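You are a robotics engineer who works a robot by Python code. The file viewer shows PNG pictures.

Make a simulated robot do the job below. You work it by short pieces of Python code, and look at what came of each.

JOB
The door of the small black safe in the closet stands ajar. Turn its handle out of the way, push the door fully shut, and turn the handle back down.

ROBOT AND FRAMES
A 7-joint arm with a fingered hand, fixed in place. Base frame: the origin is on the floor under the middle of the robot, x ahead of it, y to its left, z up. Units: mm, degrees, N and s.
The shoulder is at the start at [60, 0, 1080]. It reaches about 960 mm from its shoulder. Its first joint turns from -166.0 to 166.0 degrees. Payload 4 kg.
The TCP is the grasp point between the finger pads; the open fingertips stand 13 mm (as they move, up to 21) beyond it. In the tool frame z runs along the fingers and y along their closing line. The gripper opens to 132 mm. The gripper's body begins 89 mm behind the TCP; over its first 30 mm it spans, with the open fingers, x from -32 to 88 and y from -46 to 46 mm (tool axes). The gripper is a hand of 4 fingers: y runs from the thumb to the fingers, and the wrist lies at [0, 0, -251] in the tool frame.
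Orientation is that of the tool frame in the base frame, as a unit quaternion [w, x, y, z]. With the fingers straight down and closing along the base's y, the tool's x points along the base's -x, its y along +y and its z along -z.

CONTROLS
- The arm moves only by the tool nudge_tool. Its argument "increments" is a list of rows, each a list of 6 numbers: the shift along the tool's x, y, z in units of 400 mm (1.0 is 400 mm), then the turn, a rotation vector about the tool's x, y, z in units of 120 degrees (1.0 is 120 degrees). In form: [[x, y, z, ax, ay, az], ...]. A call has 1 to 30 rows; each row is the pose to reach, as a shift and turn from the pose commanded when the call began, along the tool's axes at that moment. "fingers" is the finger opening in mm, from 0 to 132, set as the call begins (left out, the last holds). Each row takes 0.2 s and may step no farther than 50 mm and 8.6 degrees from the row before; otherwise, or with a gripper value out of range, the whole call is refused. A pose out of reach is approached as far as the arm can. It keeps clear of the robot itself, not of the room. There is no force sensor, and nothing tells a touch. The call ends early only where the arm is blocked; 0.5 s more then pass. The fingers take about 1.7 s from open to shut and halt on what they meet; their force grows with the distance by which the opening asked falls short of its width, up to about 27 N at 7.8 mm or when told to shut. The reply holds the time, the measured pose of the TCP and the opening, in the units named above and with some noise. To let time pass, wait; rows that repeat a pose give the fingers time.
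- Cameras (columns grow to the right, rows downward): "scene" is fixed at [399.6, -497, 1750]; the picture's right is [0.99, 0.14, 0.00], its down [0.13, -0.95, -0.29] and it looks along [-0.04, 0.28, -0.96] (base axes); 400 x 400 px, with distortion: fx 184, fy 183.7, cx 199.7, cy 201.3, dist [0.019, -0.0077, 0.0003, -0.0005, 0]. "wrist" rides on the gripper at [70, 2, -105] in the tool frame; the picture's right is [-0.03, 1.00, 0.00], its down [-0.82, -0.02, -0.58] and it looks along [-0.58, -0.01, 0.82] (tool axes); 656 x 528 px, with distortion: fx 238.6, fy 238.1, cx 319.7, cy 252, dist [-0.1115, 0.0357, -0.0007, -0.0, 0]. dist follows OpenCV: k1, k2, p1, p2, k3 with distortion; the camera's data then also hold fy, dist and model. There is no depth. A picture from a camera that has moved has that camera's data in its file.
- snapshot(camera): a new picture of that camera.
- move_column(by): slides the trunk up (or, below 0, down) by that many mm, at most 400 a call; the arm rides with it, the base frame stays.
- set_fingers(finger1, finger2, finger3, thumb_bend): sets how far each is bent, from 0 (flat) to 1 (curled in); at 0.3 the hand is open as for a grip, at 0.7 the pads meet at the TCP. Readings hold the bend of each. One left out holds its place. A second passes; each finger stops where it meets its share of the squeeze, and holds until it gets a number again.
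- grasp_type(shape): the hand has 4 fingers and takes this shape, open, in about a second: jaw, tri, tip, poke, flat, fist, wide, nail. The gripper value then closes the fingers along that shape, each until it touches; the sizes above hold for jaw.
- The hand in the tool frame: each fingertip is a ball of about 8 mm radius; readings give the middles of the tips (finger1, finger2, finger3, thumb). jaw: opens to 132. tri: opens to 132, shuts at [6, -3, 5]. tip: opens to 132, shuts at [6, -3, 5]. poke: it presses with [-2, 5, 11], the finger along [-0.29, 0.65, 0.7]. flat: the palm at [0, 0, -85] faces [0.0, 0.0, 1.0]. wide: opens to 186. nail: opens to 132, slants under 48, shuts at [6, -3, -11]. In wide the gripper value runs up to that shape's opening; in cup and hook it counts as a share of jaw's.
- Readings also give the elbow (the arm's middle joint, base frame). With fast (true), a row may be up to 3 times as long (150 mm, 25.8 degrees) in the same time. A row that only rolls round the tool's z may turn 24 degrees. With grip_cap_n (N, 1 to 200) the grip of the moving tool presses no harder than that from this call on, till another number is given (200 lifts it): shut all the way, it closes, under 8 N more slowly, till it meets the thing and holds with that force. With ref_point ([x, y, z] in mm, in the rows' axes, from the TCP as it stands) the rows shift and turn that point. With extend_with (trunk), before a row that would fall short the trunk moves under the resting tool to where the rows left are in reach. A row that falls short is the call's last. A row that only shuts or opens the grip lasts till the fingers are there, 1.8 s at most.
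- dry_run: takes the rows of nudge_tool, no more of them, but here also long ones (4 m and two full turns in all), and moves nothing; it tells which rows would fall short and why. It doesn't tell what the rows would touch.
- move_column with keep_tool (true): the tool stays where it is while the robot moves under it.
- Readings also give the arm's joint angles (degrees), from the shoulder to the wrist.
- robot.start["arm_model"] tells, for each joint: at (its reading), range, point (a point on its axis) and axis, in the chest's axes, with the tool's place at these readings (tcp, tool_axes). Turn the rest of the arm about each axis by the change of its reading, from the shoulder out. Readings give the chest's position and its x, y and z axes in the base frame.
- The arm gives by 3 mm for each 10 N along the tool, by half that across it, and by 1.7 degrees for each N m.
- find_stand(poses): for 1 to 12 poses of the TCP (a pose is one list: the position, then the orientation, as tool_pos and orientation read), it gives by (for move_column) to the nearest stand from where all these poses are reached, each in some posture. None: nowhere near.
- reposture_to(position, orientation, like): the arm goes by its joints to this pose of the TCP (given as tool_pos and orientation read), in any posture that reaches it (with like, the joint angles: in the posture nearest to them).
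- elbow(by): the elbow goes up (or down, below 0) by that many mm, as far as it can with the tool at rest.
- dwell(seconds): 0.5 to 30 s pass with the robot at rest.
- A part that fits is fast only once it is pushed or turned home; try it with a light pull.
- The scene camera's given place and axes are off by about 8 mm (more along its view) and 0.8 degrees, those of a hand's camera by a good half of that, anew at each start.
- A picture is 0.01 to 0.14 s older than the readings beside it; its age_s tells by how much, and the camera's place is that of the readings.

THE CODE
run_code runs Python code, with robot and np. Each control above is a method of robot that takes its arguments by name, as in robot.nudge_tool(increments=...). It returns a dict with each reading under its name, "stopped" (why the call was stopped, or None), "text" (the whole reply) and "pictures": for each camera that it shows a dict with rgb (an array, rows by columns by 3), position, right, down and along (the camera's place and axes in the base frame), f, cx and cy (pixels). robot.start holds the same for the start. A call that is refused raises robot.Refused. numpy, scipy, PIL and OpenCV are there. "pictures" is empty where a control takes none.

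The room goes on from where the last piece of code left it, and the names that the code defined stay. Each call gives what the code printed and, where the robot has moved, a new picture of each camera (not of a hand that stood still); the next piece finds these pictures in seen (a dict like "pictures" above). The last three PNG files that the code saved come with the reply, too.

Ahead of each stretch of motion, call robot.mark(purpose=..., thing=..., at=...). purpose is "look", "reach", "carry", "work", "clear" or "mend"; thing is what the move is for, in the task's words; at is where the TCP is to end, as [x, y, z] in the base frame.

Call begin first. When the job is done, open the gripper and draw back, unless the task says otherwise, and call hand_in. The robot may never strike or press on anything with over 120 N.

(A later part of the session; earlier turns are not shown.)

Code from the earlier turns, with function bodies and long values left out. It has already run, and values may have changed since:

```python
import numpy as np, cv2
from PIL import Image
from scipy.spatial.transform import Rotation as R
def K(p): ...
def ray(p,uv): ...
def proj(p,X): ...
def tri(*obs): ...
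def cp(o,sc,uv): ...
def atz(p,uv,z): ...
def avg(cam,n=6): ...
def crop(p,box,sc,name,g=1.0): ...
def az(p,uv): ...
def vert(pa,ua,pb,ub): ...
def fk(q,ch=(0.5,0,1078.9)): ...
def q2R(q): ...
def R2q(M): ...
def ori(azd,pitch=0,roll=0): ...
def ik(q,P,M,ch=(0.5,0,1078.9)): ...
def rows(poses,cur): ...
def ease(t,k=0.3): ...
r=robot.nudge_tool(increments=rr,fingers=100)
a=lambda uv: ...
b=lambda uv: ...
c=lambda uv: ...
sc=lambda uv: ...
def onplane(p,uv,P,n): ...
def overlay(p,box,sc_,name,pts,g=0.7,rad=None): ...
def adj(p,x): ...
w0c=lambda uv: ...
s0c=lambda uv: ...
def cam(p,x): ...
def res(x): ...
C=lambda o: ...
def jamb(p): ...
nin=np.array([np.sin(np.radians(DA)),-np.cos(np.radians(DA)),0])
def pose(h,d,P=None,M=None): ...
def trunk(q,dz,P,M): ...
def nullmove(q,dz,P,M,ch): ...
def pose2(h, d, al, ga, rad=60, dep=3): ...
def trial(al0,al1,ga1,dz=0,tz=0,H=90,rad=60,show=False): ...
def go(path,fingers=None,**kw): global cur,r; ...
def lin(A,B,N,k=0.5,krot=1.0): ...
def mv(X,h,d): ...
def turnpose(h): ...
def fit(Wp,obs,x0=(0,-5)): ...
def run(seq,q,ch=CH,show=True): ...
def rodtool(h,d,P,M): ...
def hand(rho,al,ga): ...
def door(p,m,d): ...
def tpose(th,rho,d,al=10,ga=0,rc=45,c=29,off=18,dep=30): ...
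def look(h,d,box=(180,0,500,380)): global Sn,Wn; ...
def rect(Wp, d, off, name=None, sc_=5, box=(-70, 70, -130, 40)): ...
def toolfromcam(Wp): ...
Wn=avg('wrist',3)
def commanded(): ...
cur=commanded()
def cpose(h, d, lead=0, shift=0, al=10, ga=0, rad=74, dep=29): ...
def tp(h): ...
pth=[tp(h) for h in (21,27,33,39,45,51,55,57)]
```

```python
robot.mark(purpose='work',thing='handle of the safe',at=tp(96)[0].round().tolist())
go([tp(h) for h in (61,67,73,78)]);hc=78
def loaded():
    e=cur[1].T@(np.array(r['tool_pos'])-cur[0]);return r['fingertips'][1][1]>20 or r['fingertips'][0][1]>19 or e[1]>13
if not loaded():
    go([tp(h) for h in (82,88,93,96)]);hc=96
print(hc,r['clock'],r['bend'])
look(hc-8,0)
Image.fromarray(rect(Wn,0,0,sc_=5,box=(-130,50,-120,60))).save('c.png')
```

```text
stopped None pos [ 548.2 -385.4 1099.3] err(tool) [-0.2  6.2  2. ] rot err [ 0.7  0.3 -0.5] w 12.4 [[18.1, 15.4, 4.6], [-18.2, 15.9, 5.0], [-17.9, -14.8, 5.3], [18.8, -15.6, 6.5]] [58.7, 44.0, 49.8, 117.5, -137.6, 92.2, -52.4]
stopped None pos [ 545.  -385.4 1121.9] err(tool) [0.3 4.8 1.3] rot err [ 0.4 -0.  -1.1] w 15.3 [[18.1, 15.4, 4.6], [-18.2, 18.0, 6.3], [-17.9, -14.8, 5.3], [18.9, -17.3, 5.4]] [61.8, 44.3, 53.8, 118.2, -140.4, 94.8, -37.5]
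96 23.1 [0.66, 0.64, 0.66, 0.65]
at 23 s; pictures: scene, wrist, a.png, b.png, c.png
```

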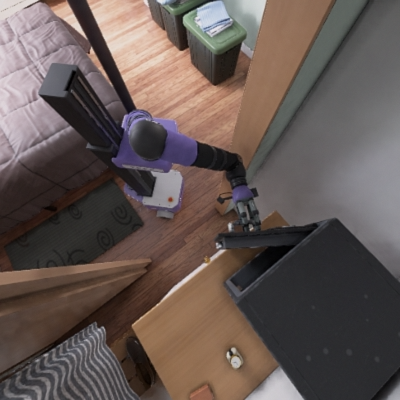

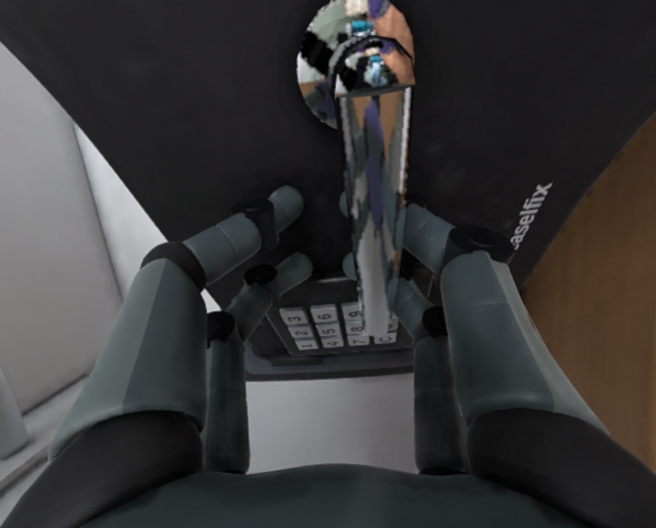

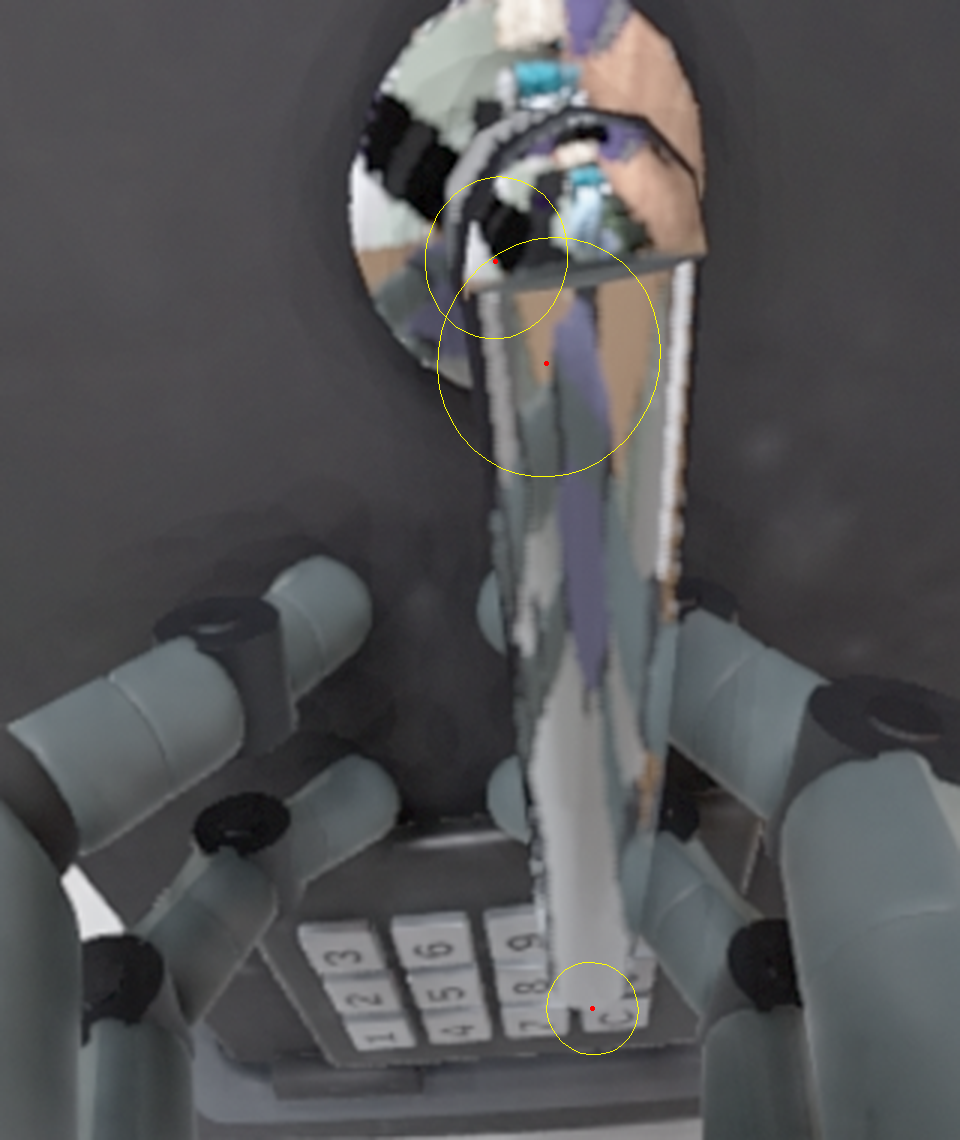

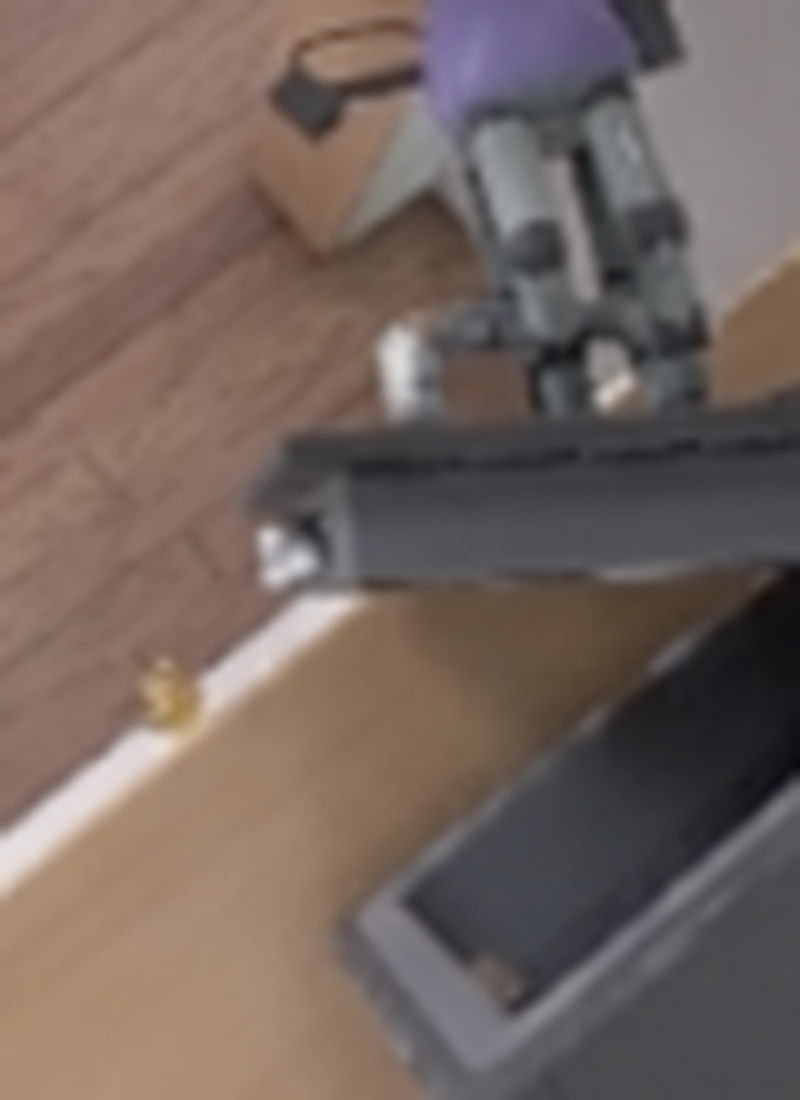

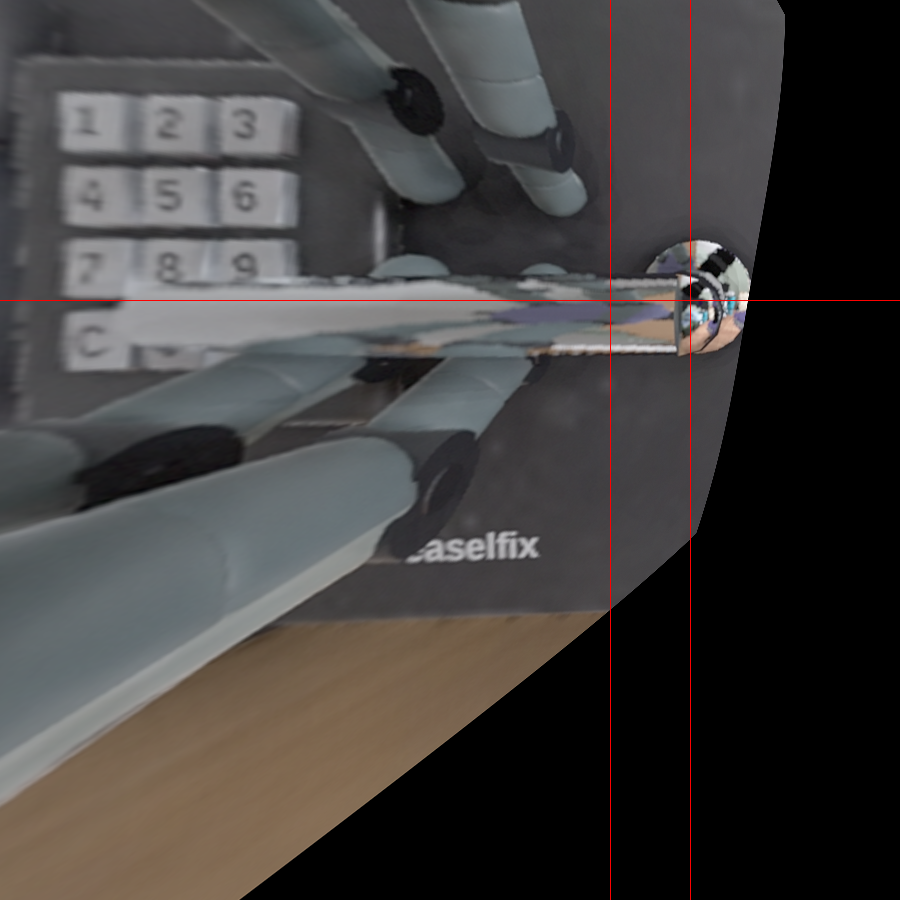

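```python
W8=Wn;S8=Sn
q8=np.array(r['joint angles'])
def sw(d,G=-25):
    t=np.clip(d/30,0,1);u=np.clip(d/12,0,1)
    return cpose(96-6*u,d,3-3*u,17-5*u,al=10-2*t,ga=G*t,rad=62-4*t,dep=28)
def bk(h,d=35,G=-25):
    u=np.clip((90-h)/12,0,1);return cpose(h,d,-2*u,12-33*u,al=8,ga=G,rad=58+4*u,dep=28)
for G in (-20,-25):
    seq=[sw(d,G) for d in (4,8,12,16,20,24,28,32,35)]+[bk(h,35,G) for h in (84,78,60,40,20,0,-8)]
    print(G,run(seq,q8,show=(G==-25)))
    print(robot.dry_run(increments=rows(seq,cur))['text'].split('\n')[0][:150])
```

```text
-20 [77. 76. 88. 27.  9. 29. 53.]
every row is in reach
[ 546. -395. 1121.] [ 443. -167. 1131.] 107 [  66.   42.   56.  119. -141.   85.  -40.]
[ 549. -407. 1115.] [ 431. -186. 1142.] 129 [  70.   40.   57.  119. -142.   77.  -43.]
[ 552. -417. 1110.] [ 422. -207. 1153.] 150 [  74.   39.   57.  119. -142.   68.  -47.]
[ 555. -428. 1108.] [ 414. -229. 1165.] 171 [  78.   38.   58.  117. -143.   59.  -48.]
[ 559. -439. 1107.] [ 407. -252. 1178.] 193 [  81.   37.   59.  115. -143.   50.  -51.]
[ 564. -449. 1105.] [ 402. -277. 1190.] 214 [  83.   37.   59.  112. -142.   41.  -54.]
[ 569. -459. 1104.] [ 400. -301. 1202.] 235 [  84.   37.   58.  109. -139.   32.  -59.]
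[ 576. -468. 1103.] [ 398. -325. 1208.] 256 [  84.   38.   56.  105. -138.   24.  -62.]
[ 581. -475. 1103.] [ 397. -341. 1208.] 270 [  85.   39.   56.  103. -140.   20.  -64.]
[ 581. -475. 1080.] [ 406. -332. 1188.] 258 [  81.   40.   53.  104. -141.   25.  -67.]
[ 578. -478. 1057.] [ 412. -326. 1167.] 249 [  78.   40.   49.  105. -142.   29.  -71.]
[ 566. -490. 1041.] [ 425. -313. 1149.] 232 [  69.   39.   38.  105. -140.   35.  -82.]
[ 550. -507. 1031.] [ 433. -305. 1123.] 221 [  61.   39.   29.  106. -139.   43.  -95.]
[ 532. -525. 1030.] [ 435. -303. 1095.] 218 [  55.   41.   22.  106. -141.   52. -107.]
[ 515. -542. 1037.] [ 430. -308. 1068.] 225 [  51.   43.   15.  106. -144.   61. -118.]
[ 508. -548. 1042.] [ 426. -312. 1058.] 231 [  50.   44.   12.  106. -146.   64. -123.]
-25 [79. 74. 88. 28. 18. 30. 49.]
every row is in reach
at 23 s; pictures: scene, wrist
```

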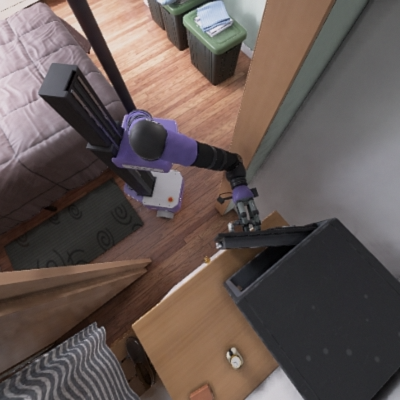

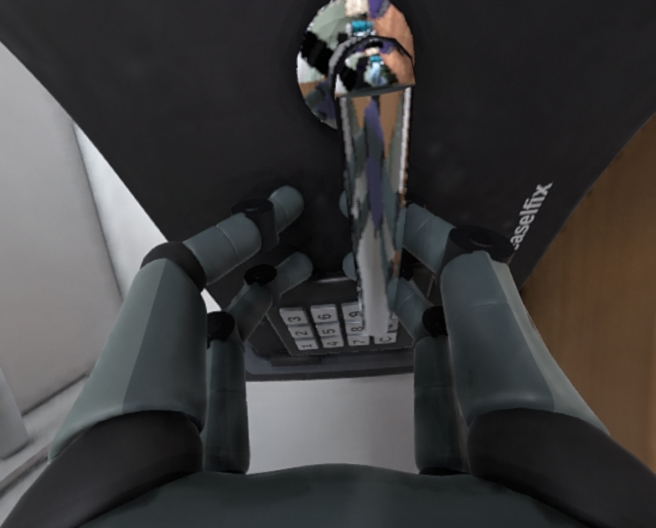

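```python
G=-23
pth=[sw(d,G) for d in (1.5,4,7,10.5,14,17.5,21,24.5,27.5,30,31.7,32.5)]
robot.mark(purpose='work',thing='door of the safe',at=pth[-1][0].round().tolist())
go(pth)
print(r['clock'],r['bend'])
Wn=avg('wrist',3);Sn=avg('scene',6)
crop(Wn,(0,0,656,528),2,'a.png',0.55)
crop(Sn,(205,205,345,315),8,'b.png',0.55)
Image.fromarray(rect(Wn,33,0,sc_=5,box=(-130,50,-120,60))).save('c.png')
```

```text
stopped None pos [ 579.5 -471.2 1106.5] err(tool) [-0.6 -3.8  1.7] rot err [ 0.9  0.7 -0.2] w 12.9 [[17.5, 15.3, 5.9], [-18.0, 11.6, 4.4], [-17.9, -14.8, 5.3], [19.3, -13.1, 6.2]] [85.3, 39.3, 58.0, 105.9, -144.6, 27.8, -58.5]
26.0 [0.65, 0.68, 0.66, 0.66]
at 26 s; pictures: scene, wrist, a.png, b.png, c.png
```

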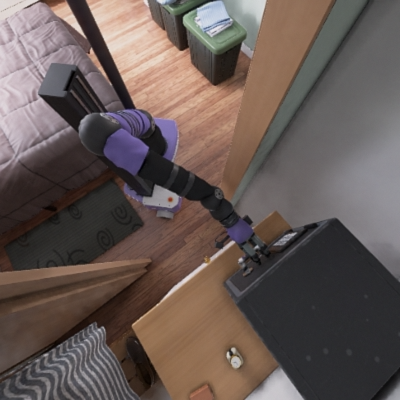

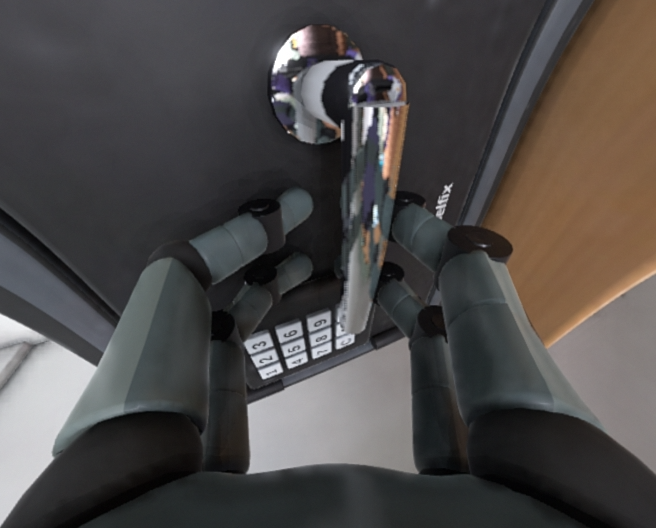

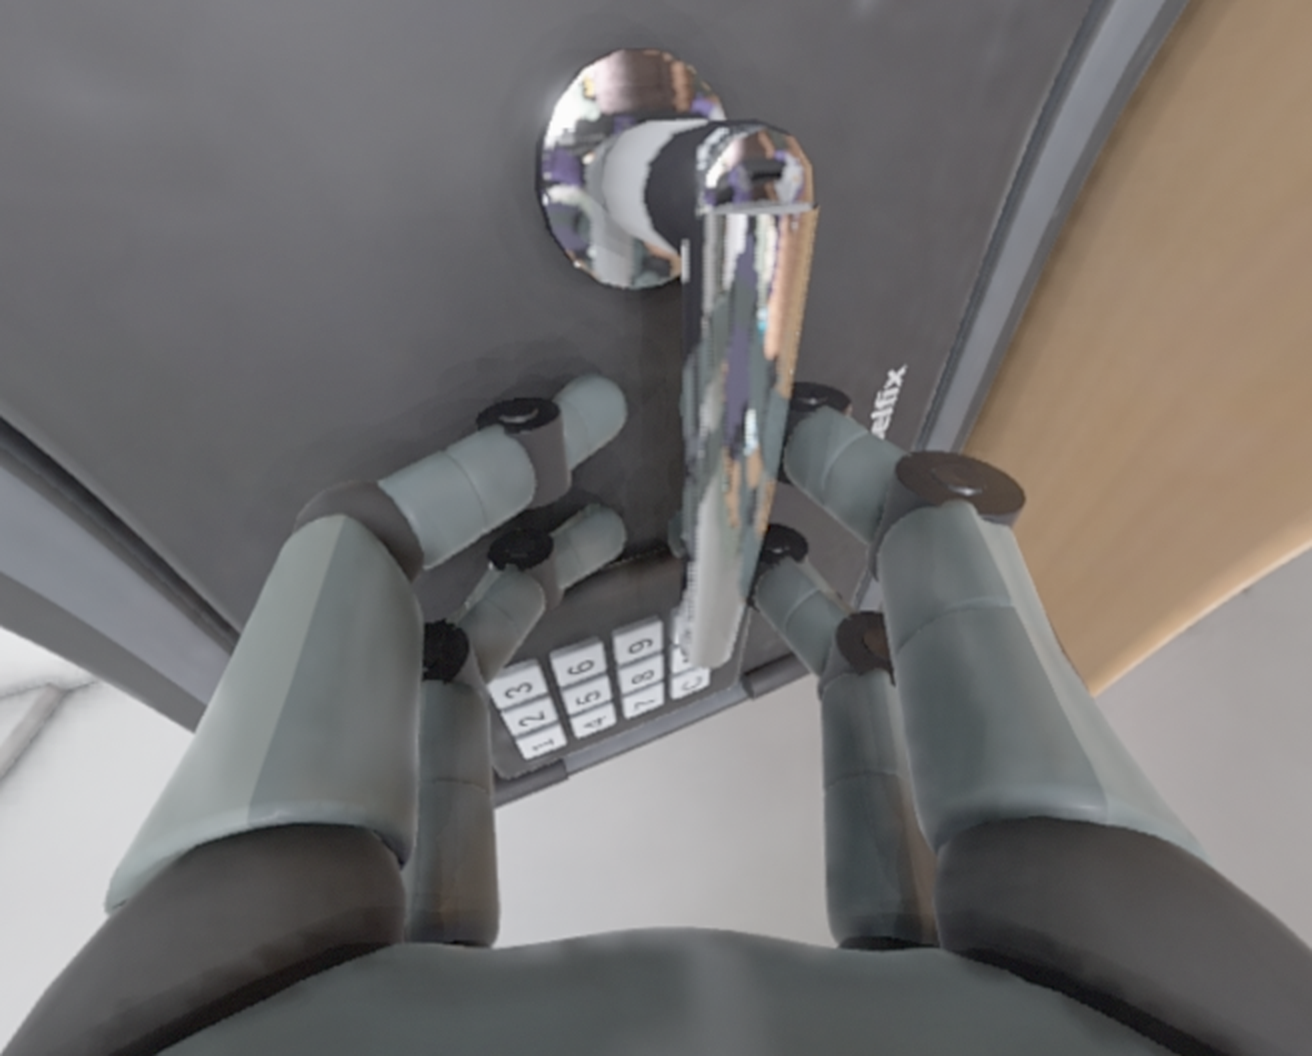

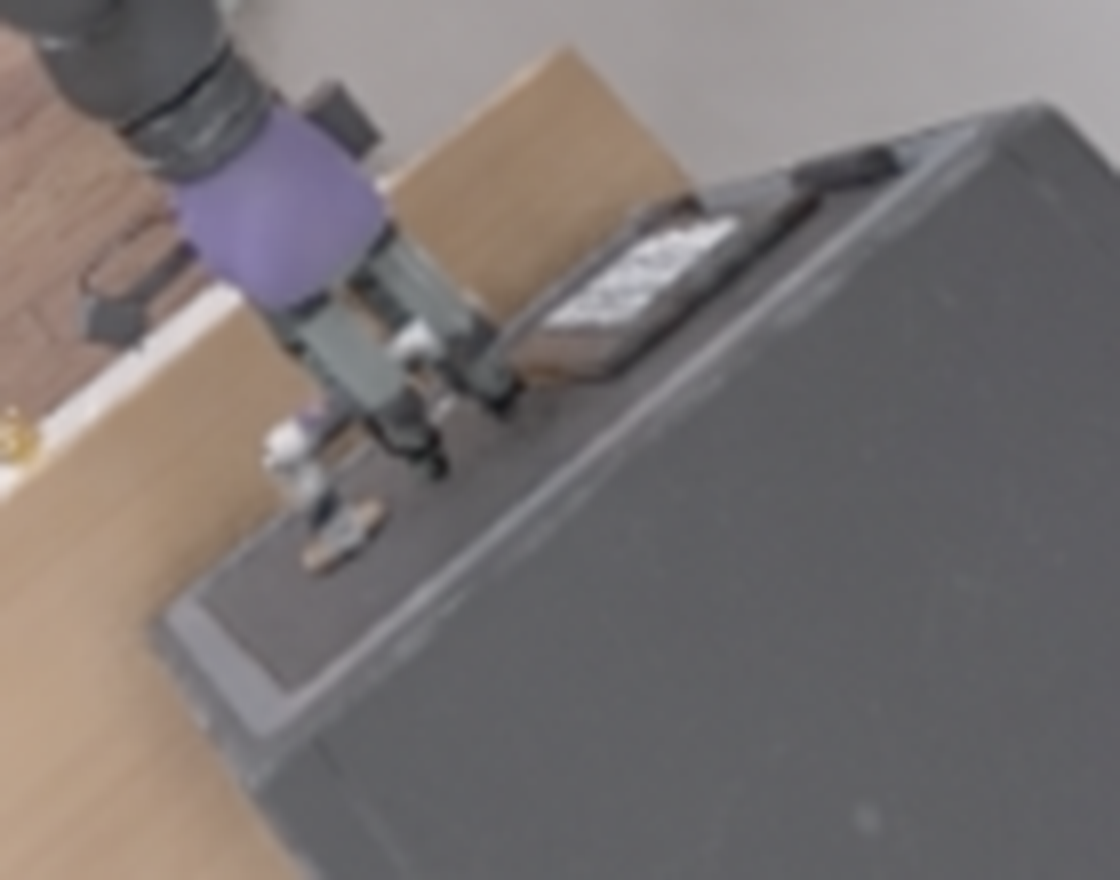

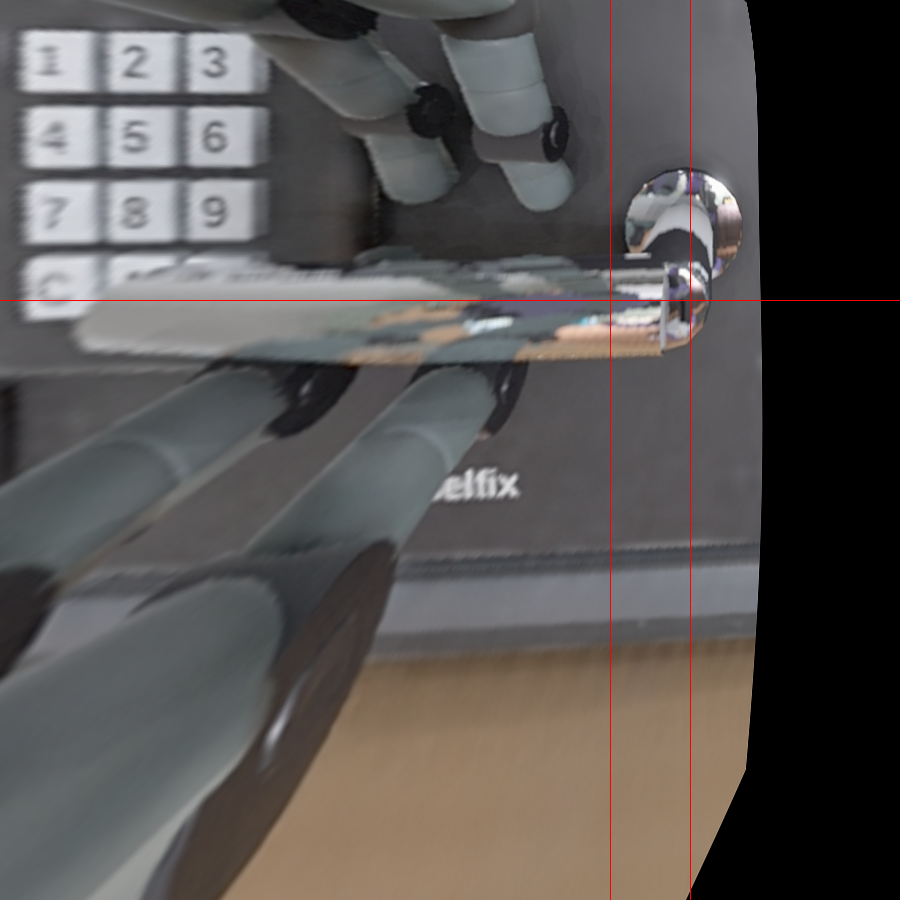

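```python
W9=Wn;S9=Sn
pth=[sw(d,G) for d in (33.7,34.8,35.5)]
robot.mark(purpose='work',thing='door of the safe',at=pth[-1][0].round().tolist())
go(pth)
nd=R.from_rotvec([0,0,np.radians(35)]).apply(nin)
print(r['clock'],r['bend'],'error along door normal',(np.array(r['tool_pos'])-cur[0])@nd)
Wn=avg('wrist',3);Sn=avg('scene',6)
crop(Wn,(0,0,656,528),2,'a.png',0.55)
crop(Sn,(205,205,345,315),8,'b.png',0.55)
def side(ps,box,sc_,name,g=0.55):
    ims=[]
    for p in ps:
        crop(p,box,sc_,'t.png',g);ims.append(np.array(Image.open('t.png')))
    import os;os.remove('t.png');Image.fromarray(np.hstack(ims)).save(name)
side([S9,Sn],(220,245,275,305),12,'c.png')
```

```text
stopped None pos [ 577.9 -473.6 1110.3] err(tool) [ 0.3 -4.1 -7.5] rot err [ 1.   0.8 -0. ] w 13.7 [[17.3, 14.8, 5.2], [-17.4, 16.5, 5.1], [-17.9, -14.8, 5.3], [18.4, -11.1, 2.9]] [87.0, 40.2, 58.9, 104.8, -146.8, 24.0, -59.2]
27.2 [0.66, 0.65, 0.66, 0.66] error along door normal -5.190780541469716
at 27 s; pictures: scene, wrist, a.png, b.png, c.png
```

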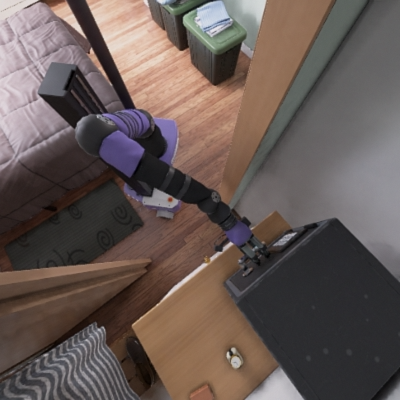

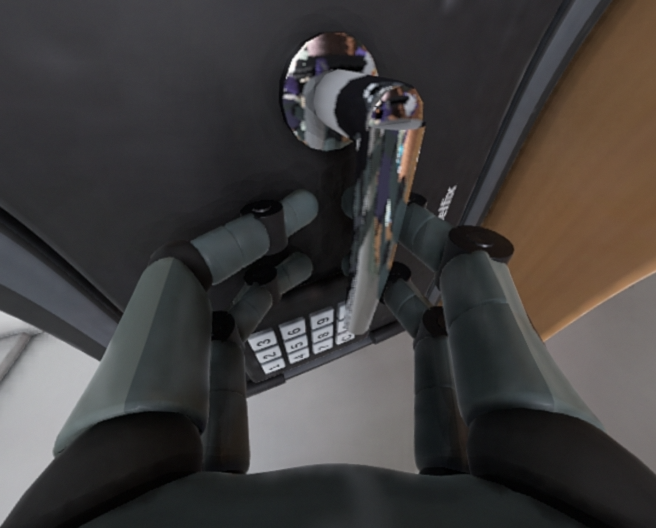

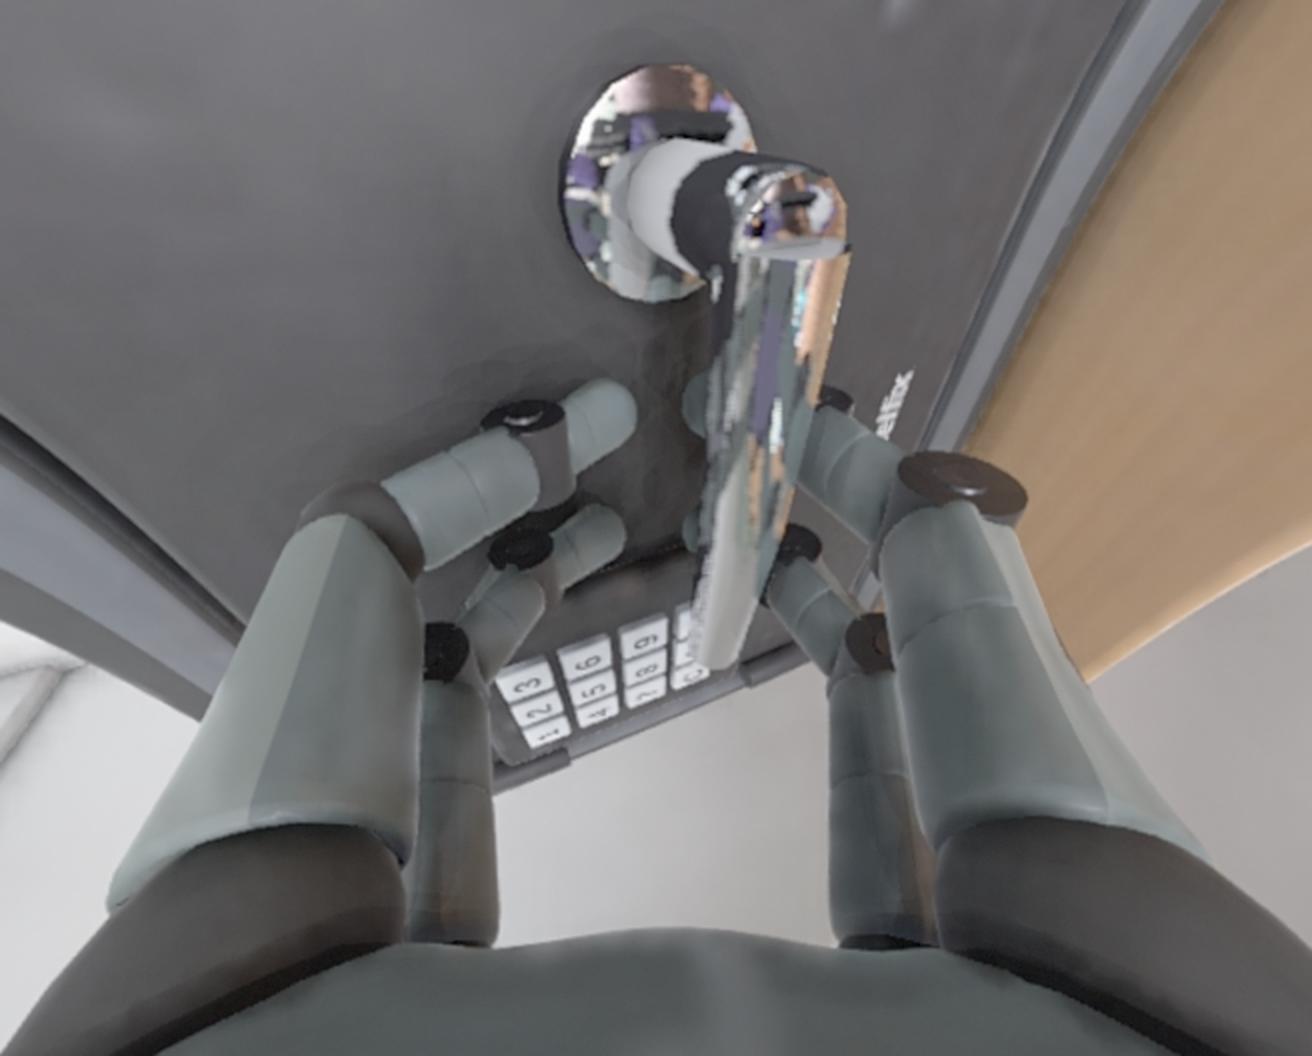

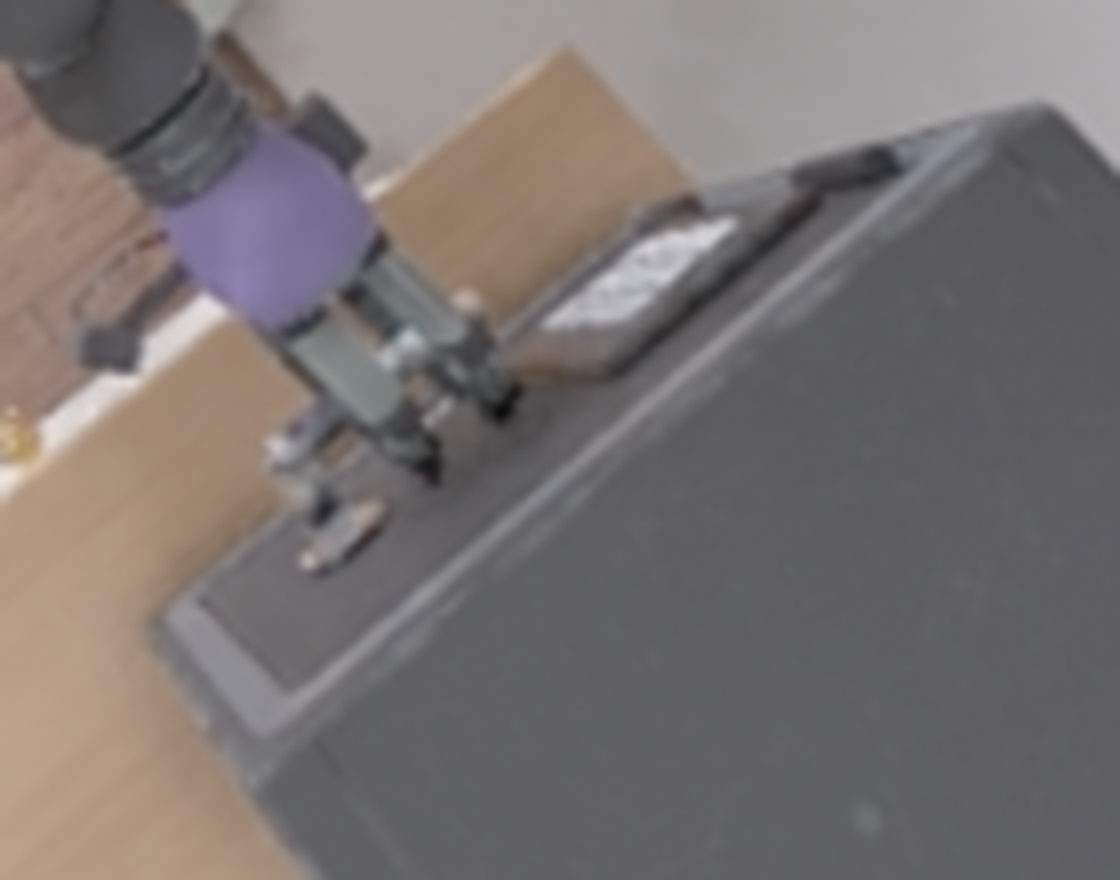

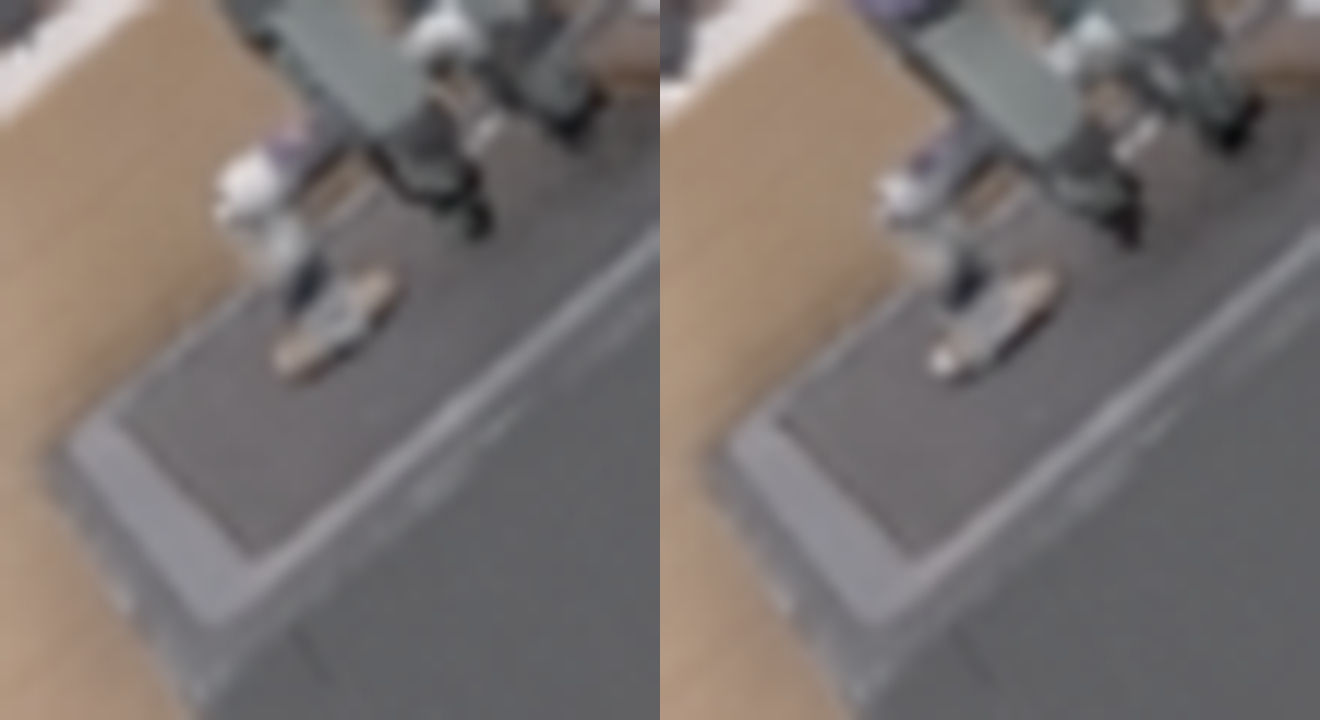

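```python
def bk(h,d=34.0,u=1.0):
    return cpose(h,d,-2*u,12-36*u,al=8,ga=G,rad=58+5*u,dep=28)
pth=[bk(89,35,0.15),bk(87,34.5,0.45),bk(84,34.2,0.75),bk(79,34,0.95)]+[bk(h) for h in (72,64,56,48,40,32,24,16,9,3,0)]
print(run(pth,np.array(r['joint angles']),show=False),robot.dry_run(increments=rows(pth,cur))['text'].split('\n')[0][:150])
robot.mark(purpose='work',thing='handle of the safe',at=pth[-1][0].round().tolist())
go(pth[:10])
print(r['clock'],r['bend'],'normal error',(np.array(r['tool_pos'])-cur[0])@nd)
Wn=avg('wrist',3);Sn=avg('scene',6)
crop(Sn,(205,205,345,315),8,'b.png',0.55)
Image.fromarray(rect(Wn,33.8,0,sc_=5,box=(-130,70,-120,60))).save('c.png')
```

```text
[79. 75. 90. 39. 17. 53. 54.] every row is in reach
stopped None pos [ 549.  -501.3 1041.9] err(tool) [  3.9 -17.8  -9.3] rot err [0.9 0.9 0.9] w 13.6 [[17.3, 14.8, 5.2], [-17.6, 15.1, 5.2], [-18.4, -19.4, 5.5], [18.6, -11.8, 4.4]] [59.9, 39.2, 29.3, 107.3, -141.2, 49.7, -98.8]
29.7 [0.66, 0.66, 0.63, 0.66] normal error -0.8092303079464896
at 30 s; pictures: scene, wrist, b.png, c.png
```

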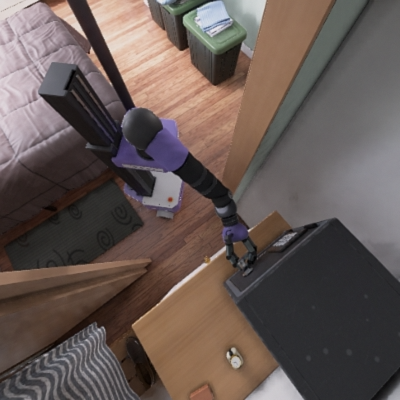

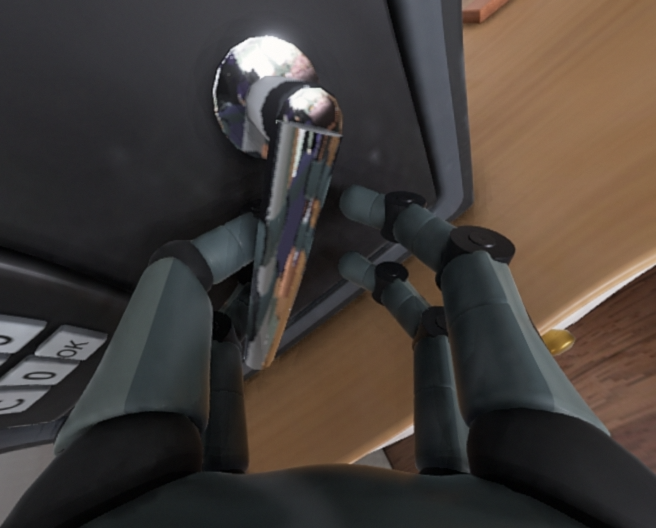

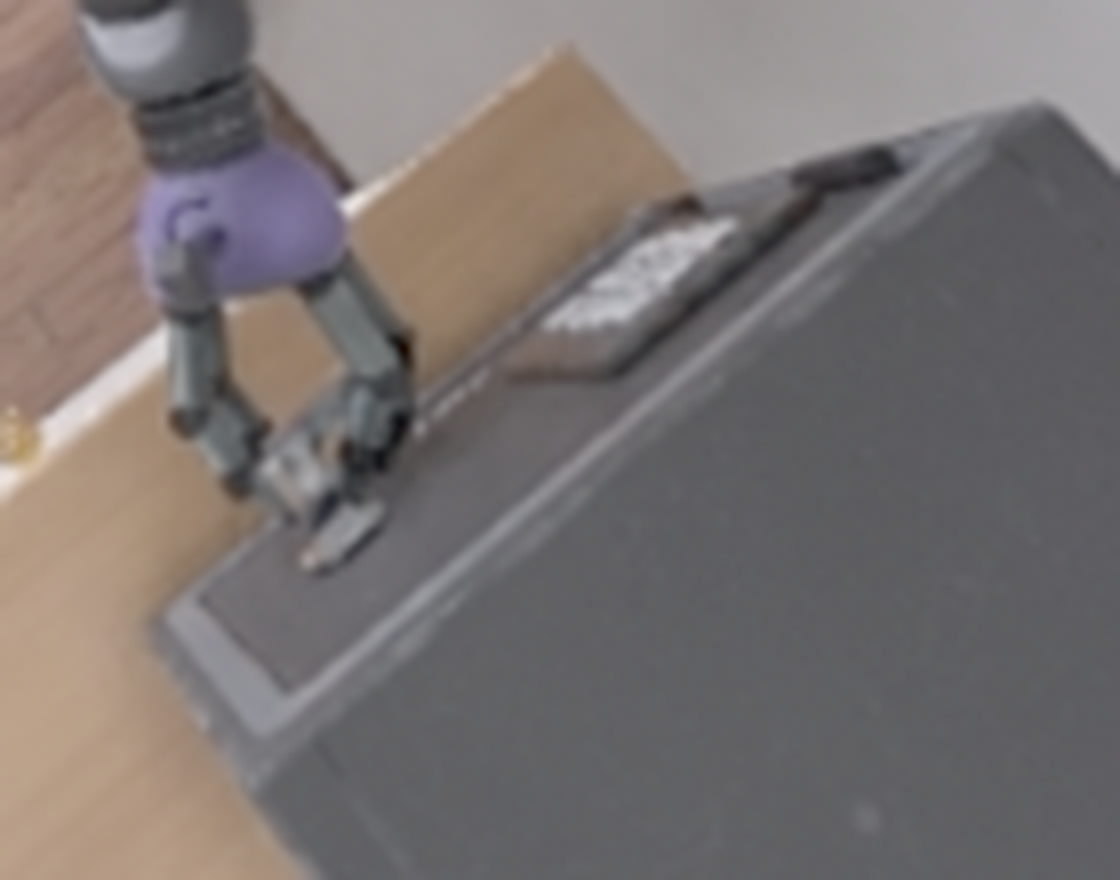

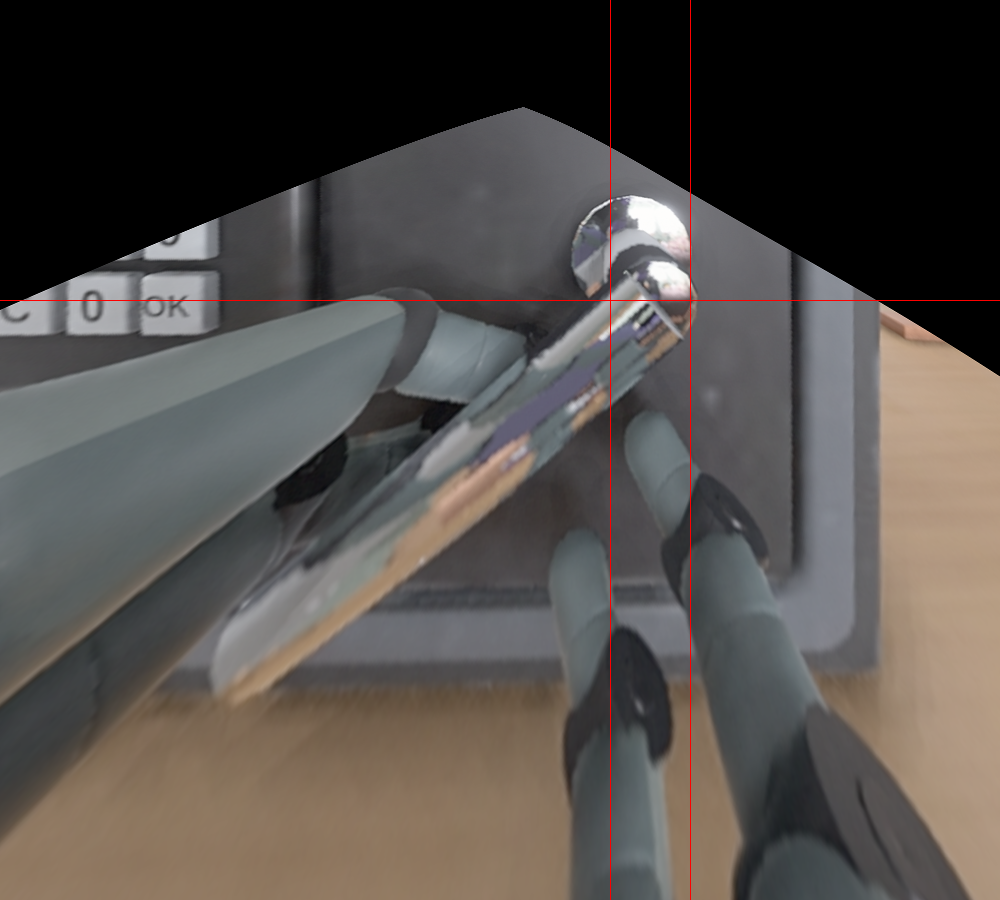

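```python
Wa=Wn;Sa=Sn
go([bk(29,34.3),bk(26,34.4)])
print(r['clock'],r['bend'],'normal error',(np.array(r['tool_pos'])-cur[0])@nd)
Wn=avg('wrist',3);Sn=avg('scene',6)
Image.fromarray(np.hstack([rect(W,33.8,0,sc_=4,box=(-110,70,-120,30)) for W in (Wa,Wn)])).save('c.png')
```

```text
stopped None pos [ 546.5 -504.5 1041.6] err(tool) [  3.9 -20.1 -11.4] rot err [0.8 1.2 0.9] w 15.8 [[17.3, 14.8, 5.2], [-17.6, 15.1, 5.2], [-17.5, -15.3, 5.1], [18.1, -12.8, 2.9]] [58.1, 39.8, 26.9, 107.4, -142.0, 52.3, -102.4]
30.6 [0.66, 0.66, 0.66, 0.65] normal error -1.8080528001579843
at 31 s; pictures: scene, wrist, c.png
```

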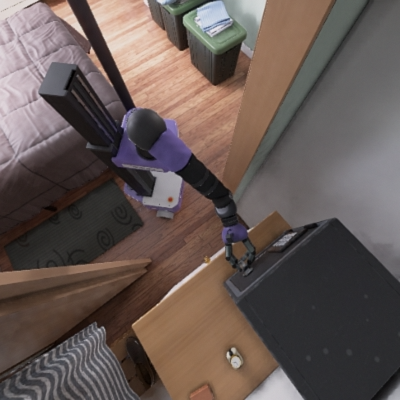

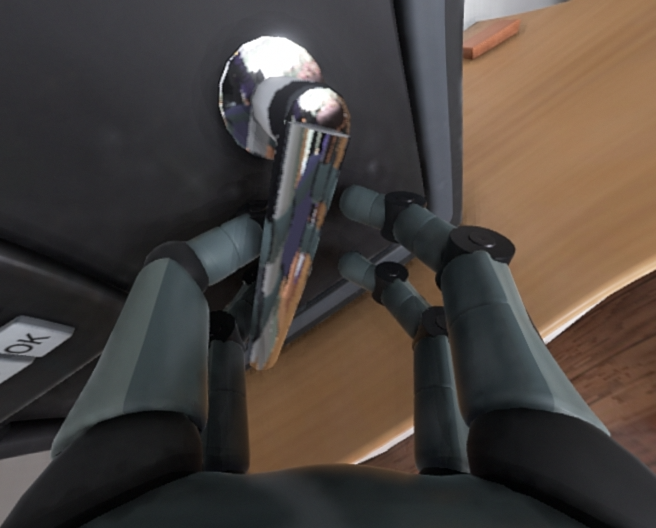

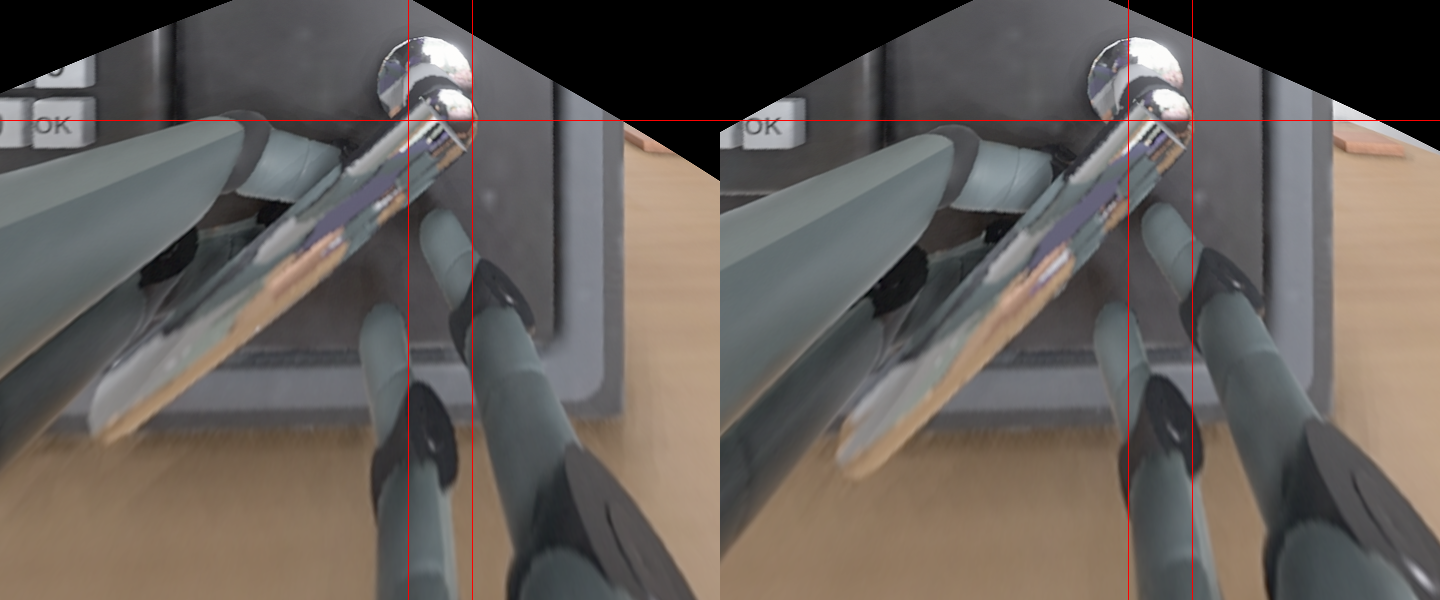

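```python
pth=[bk(h,d) for h,d in ((21,33.9),(15,33.4),(10,32.8),(6,32.3),(3,32))]
robot.mark(purpose='work',thing='handle of the safe',at=pth[-1][0].round().tolist())
go(pth)
print(r['clock'],r['bend'],'normal error',(np.array(r['tool_pos'])-cur[0])@nd)
Wn=avg('wrist',3);Sn=avg('scene',6)
crop(Sn,(205,205,345,315),8,'b.png',0.55)
Image.fromarray(rect(Wn,33.8,0,sc_=6,box=(-70,70,-125,30))).save('c.png')
```

```text
stopped None pos [ 521.8 -521.7 1040.1] err(tool) [  4.9 -17.3  -4.7] rot err [-0.2  1.4  0.9] w 13.0 [[17.3, 14.8, 5.2], [-17.6, 15.1, 5.2], [-18.2, -17.1, 6.2], [19.8, -14.8, 5.3]] [51.8, 42.6, 19.3, 107.6, -141.5, 64.8, -117.7]
32.1 [0.66, 0.66, 0.64, 0.66] normal error 4.0005066791884065
at 32 s; pictures: scene, wrist, b.png, c.png
```

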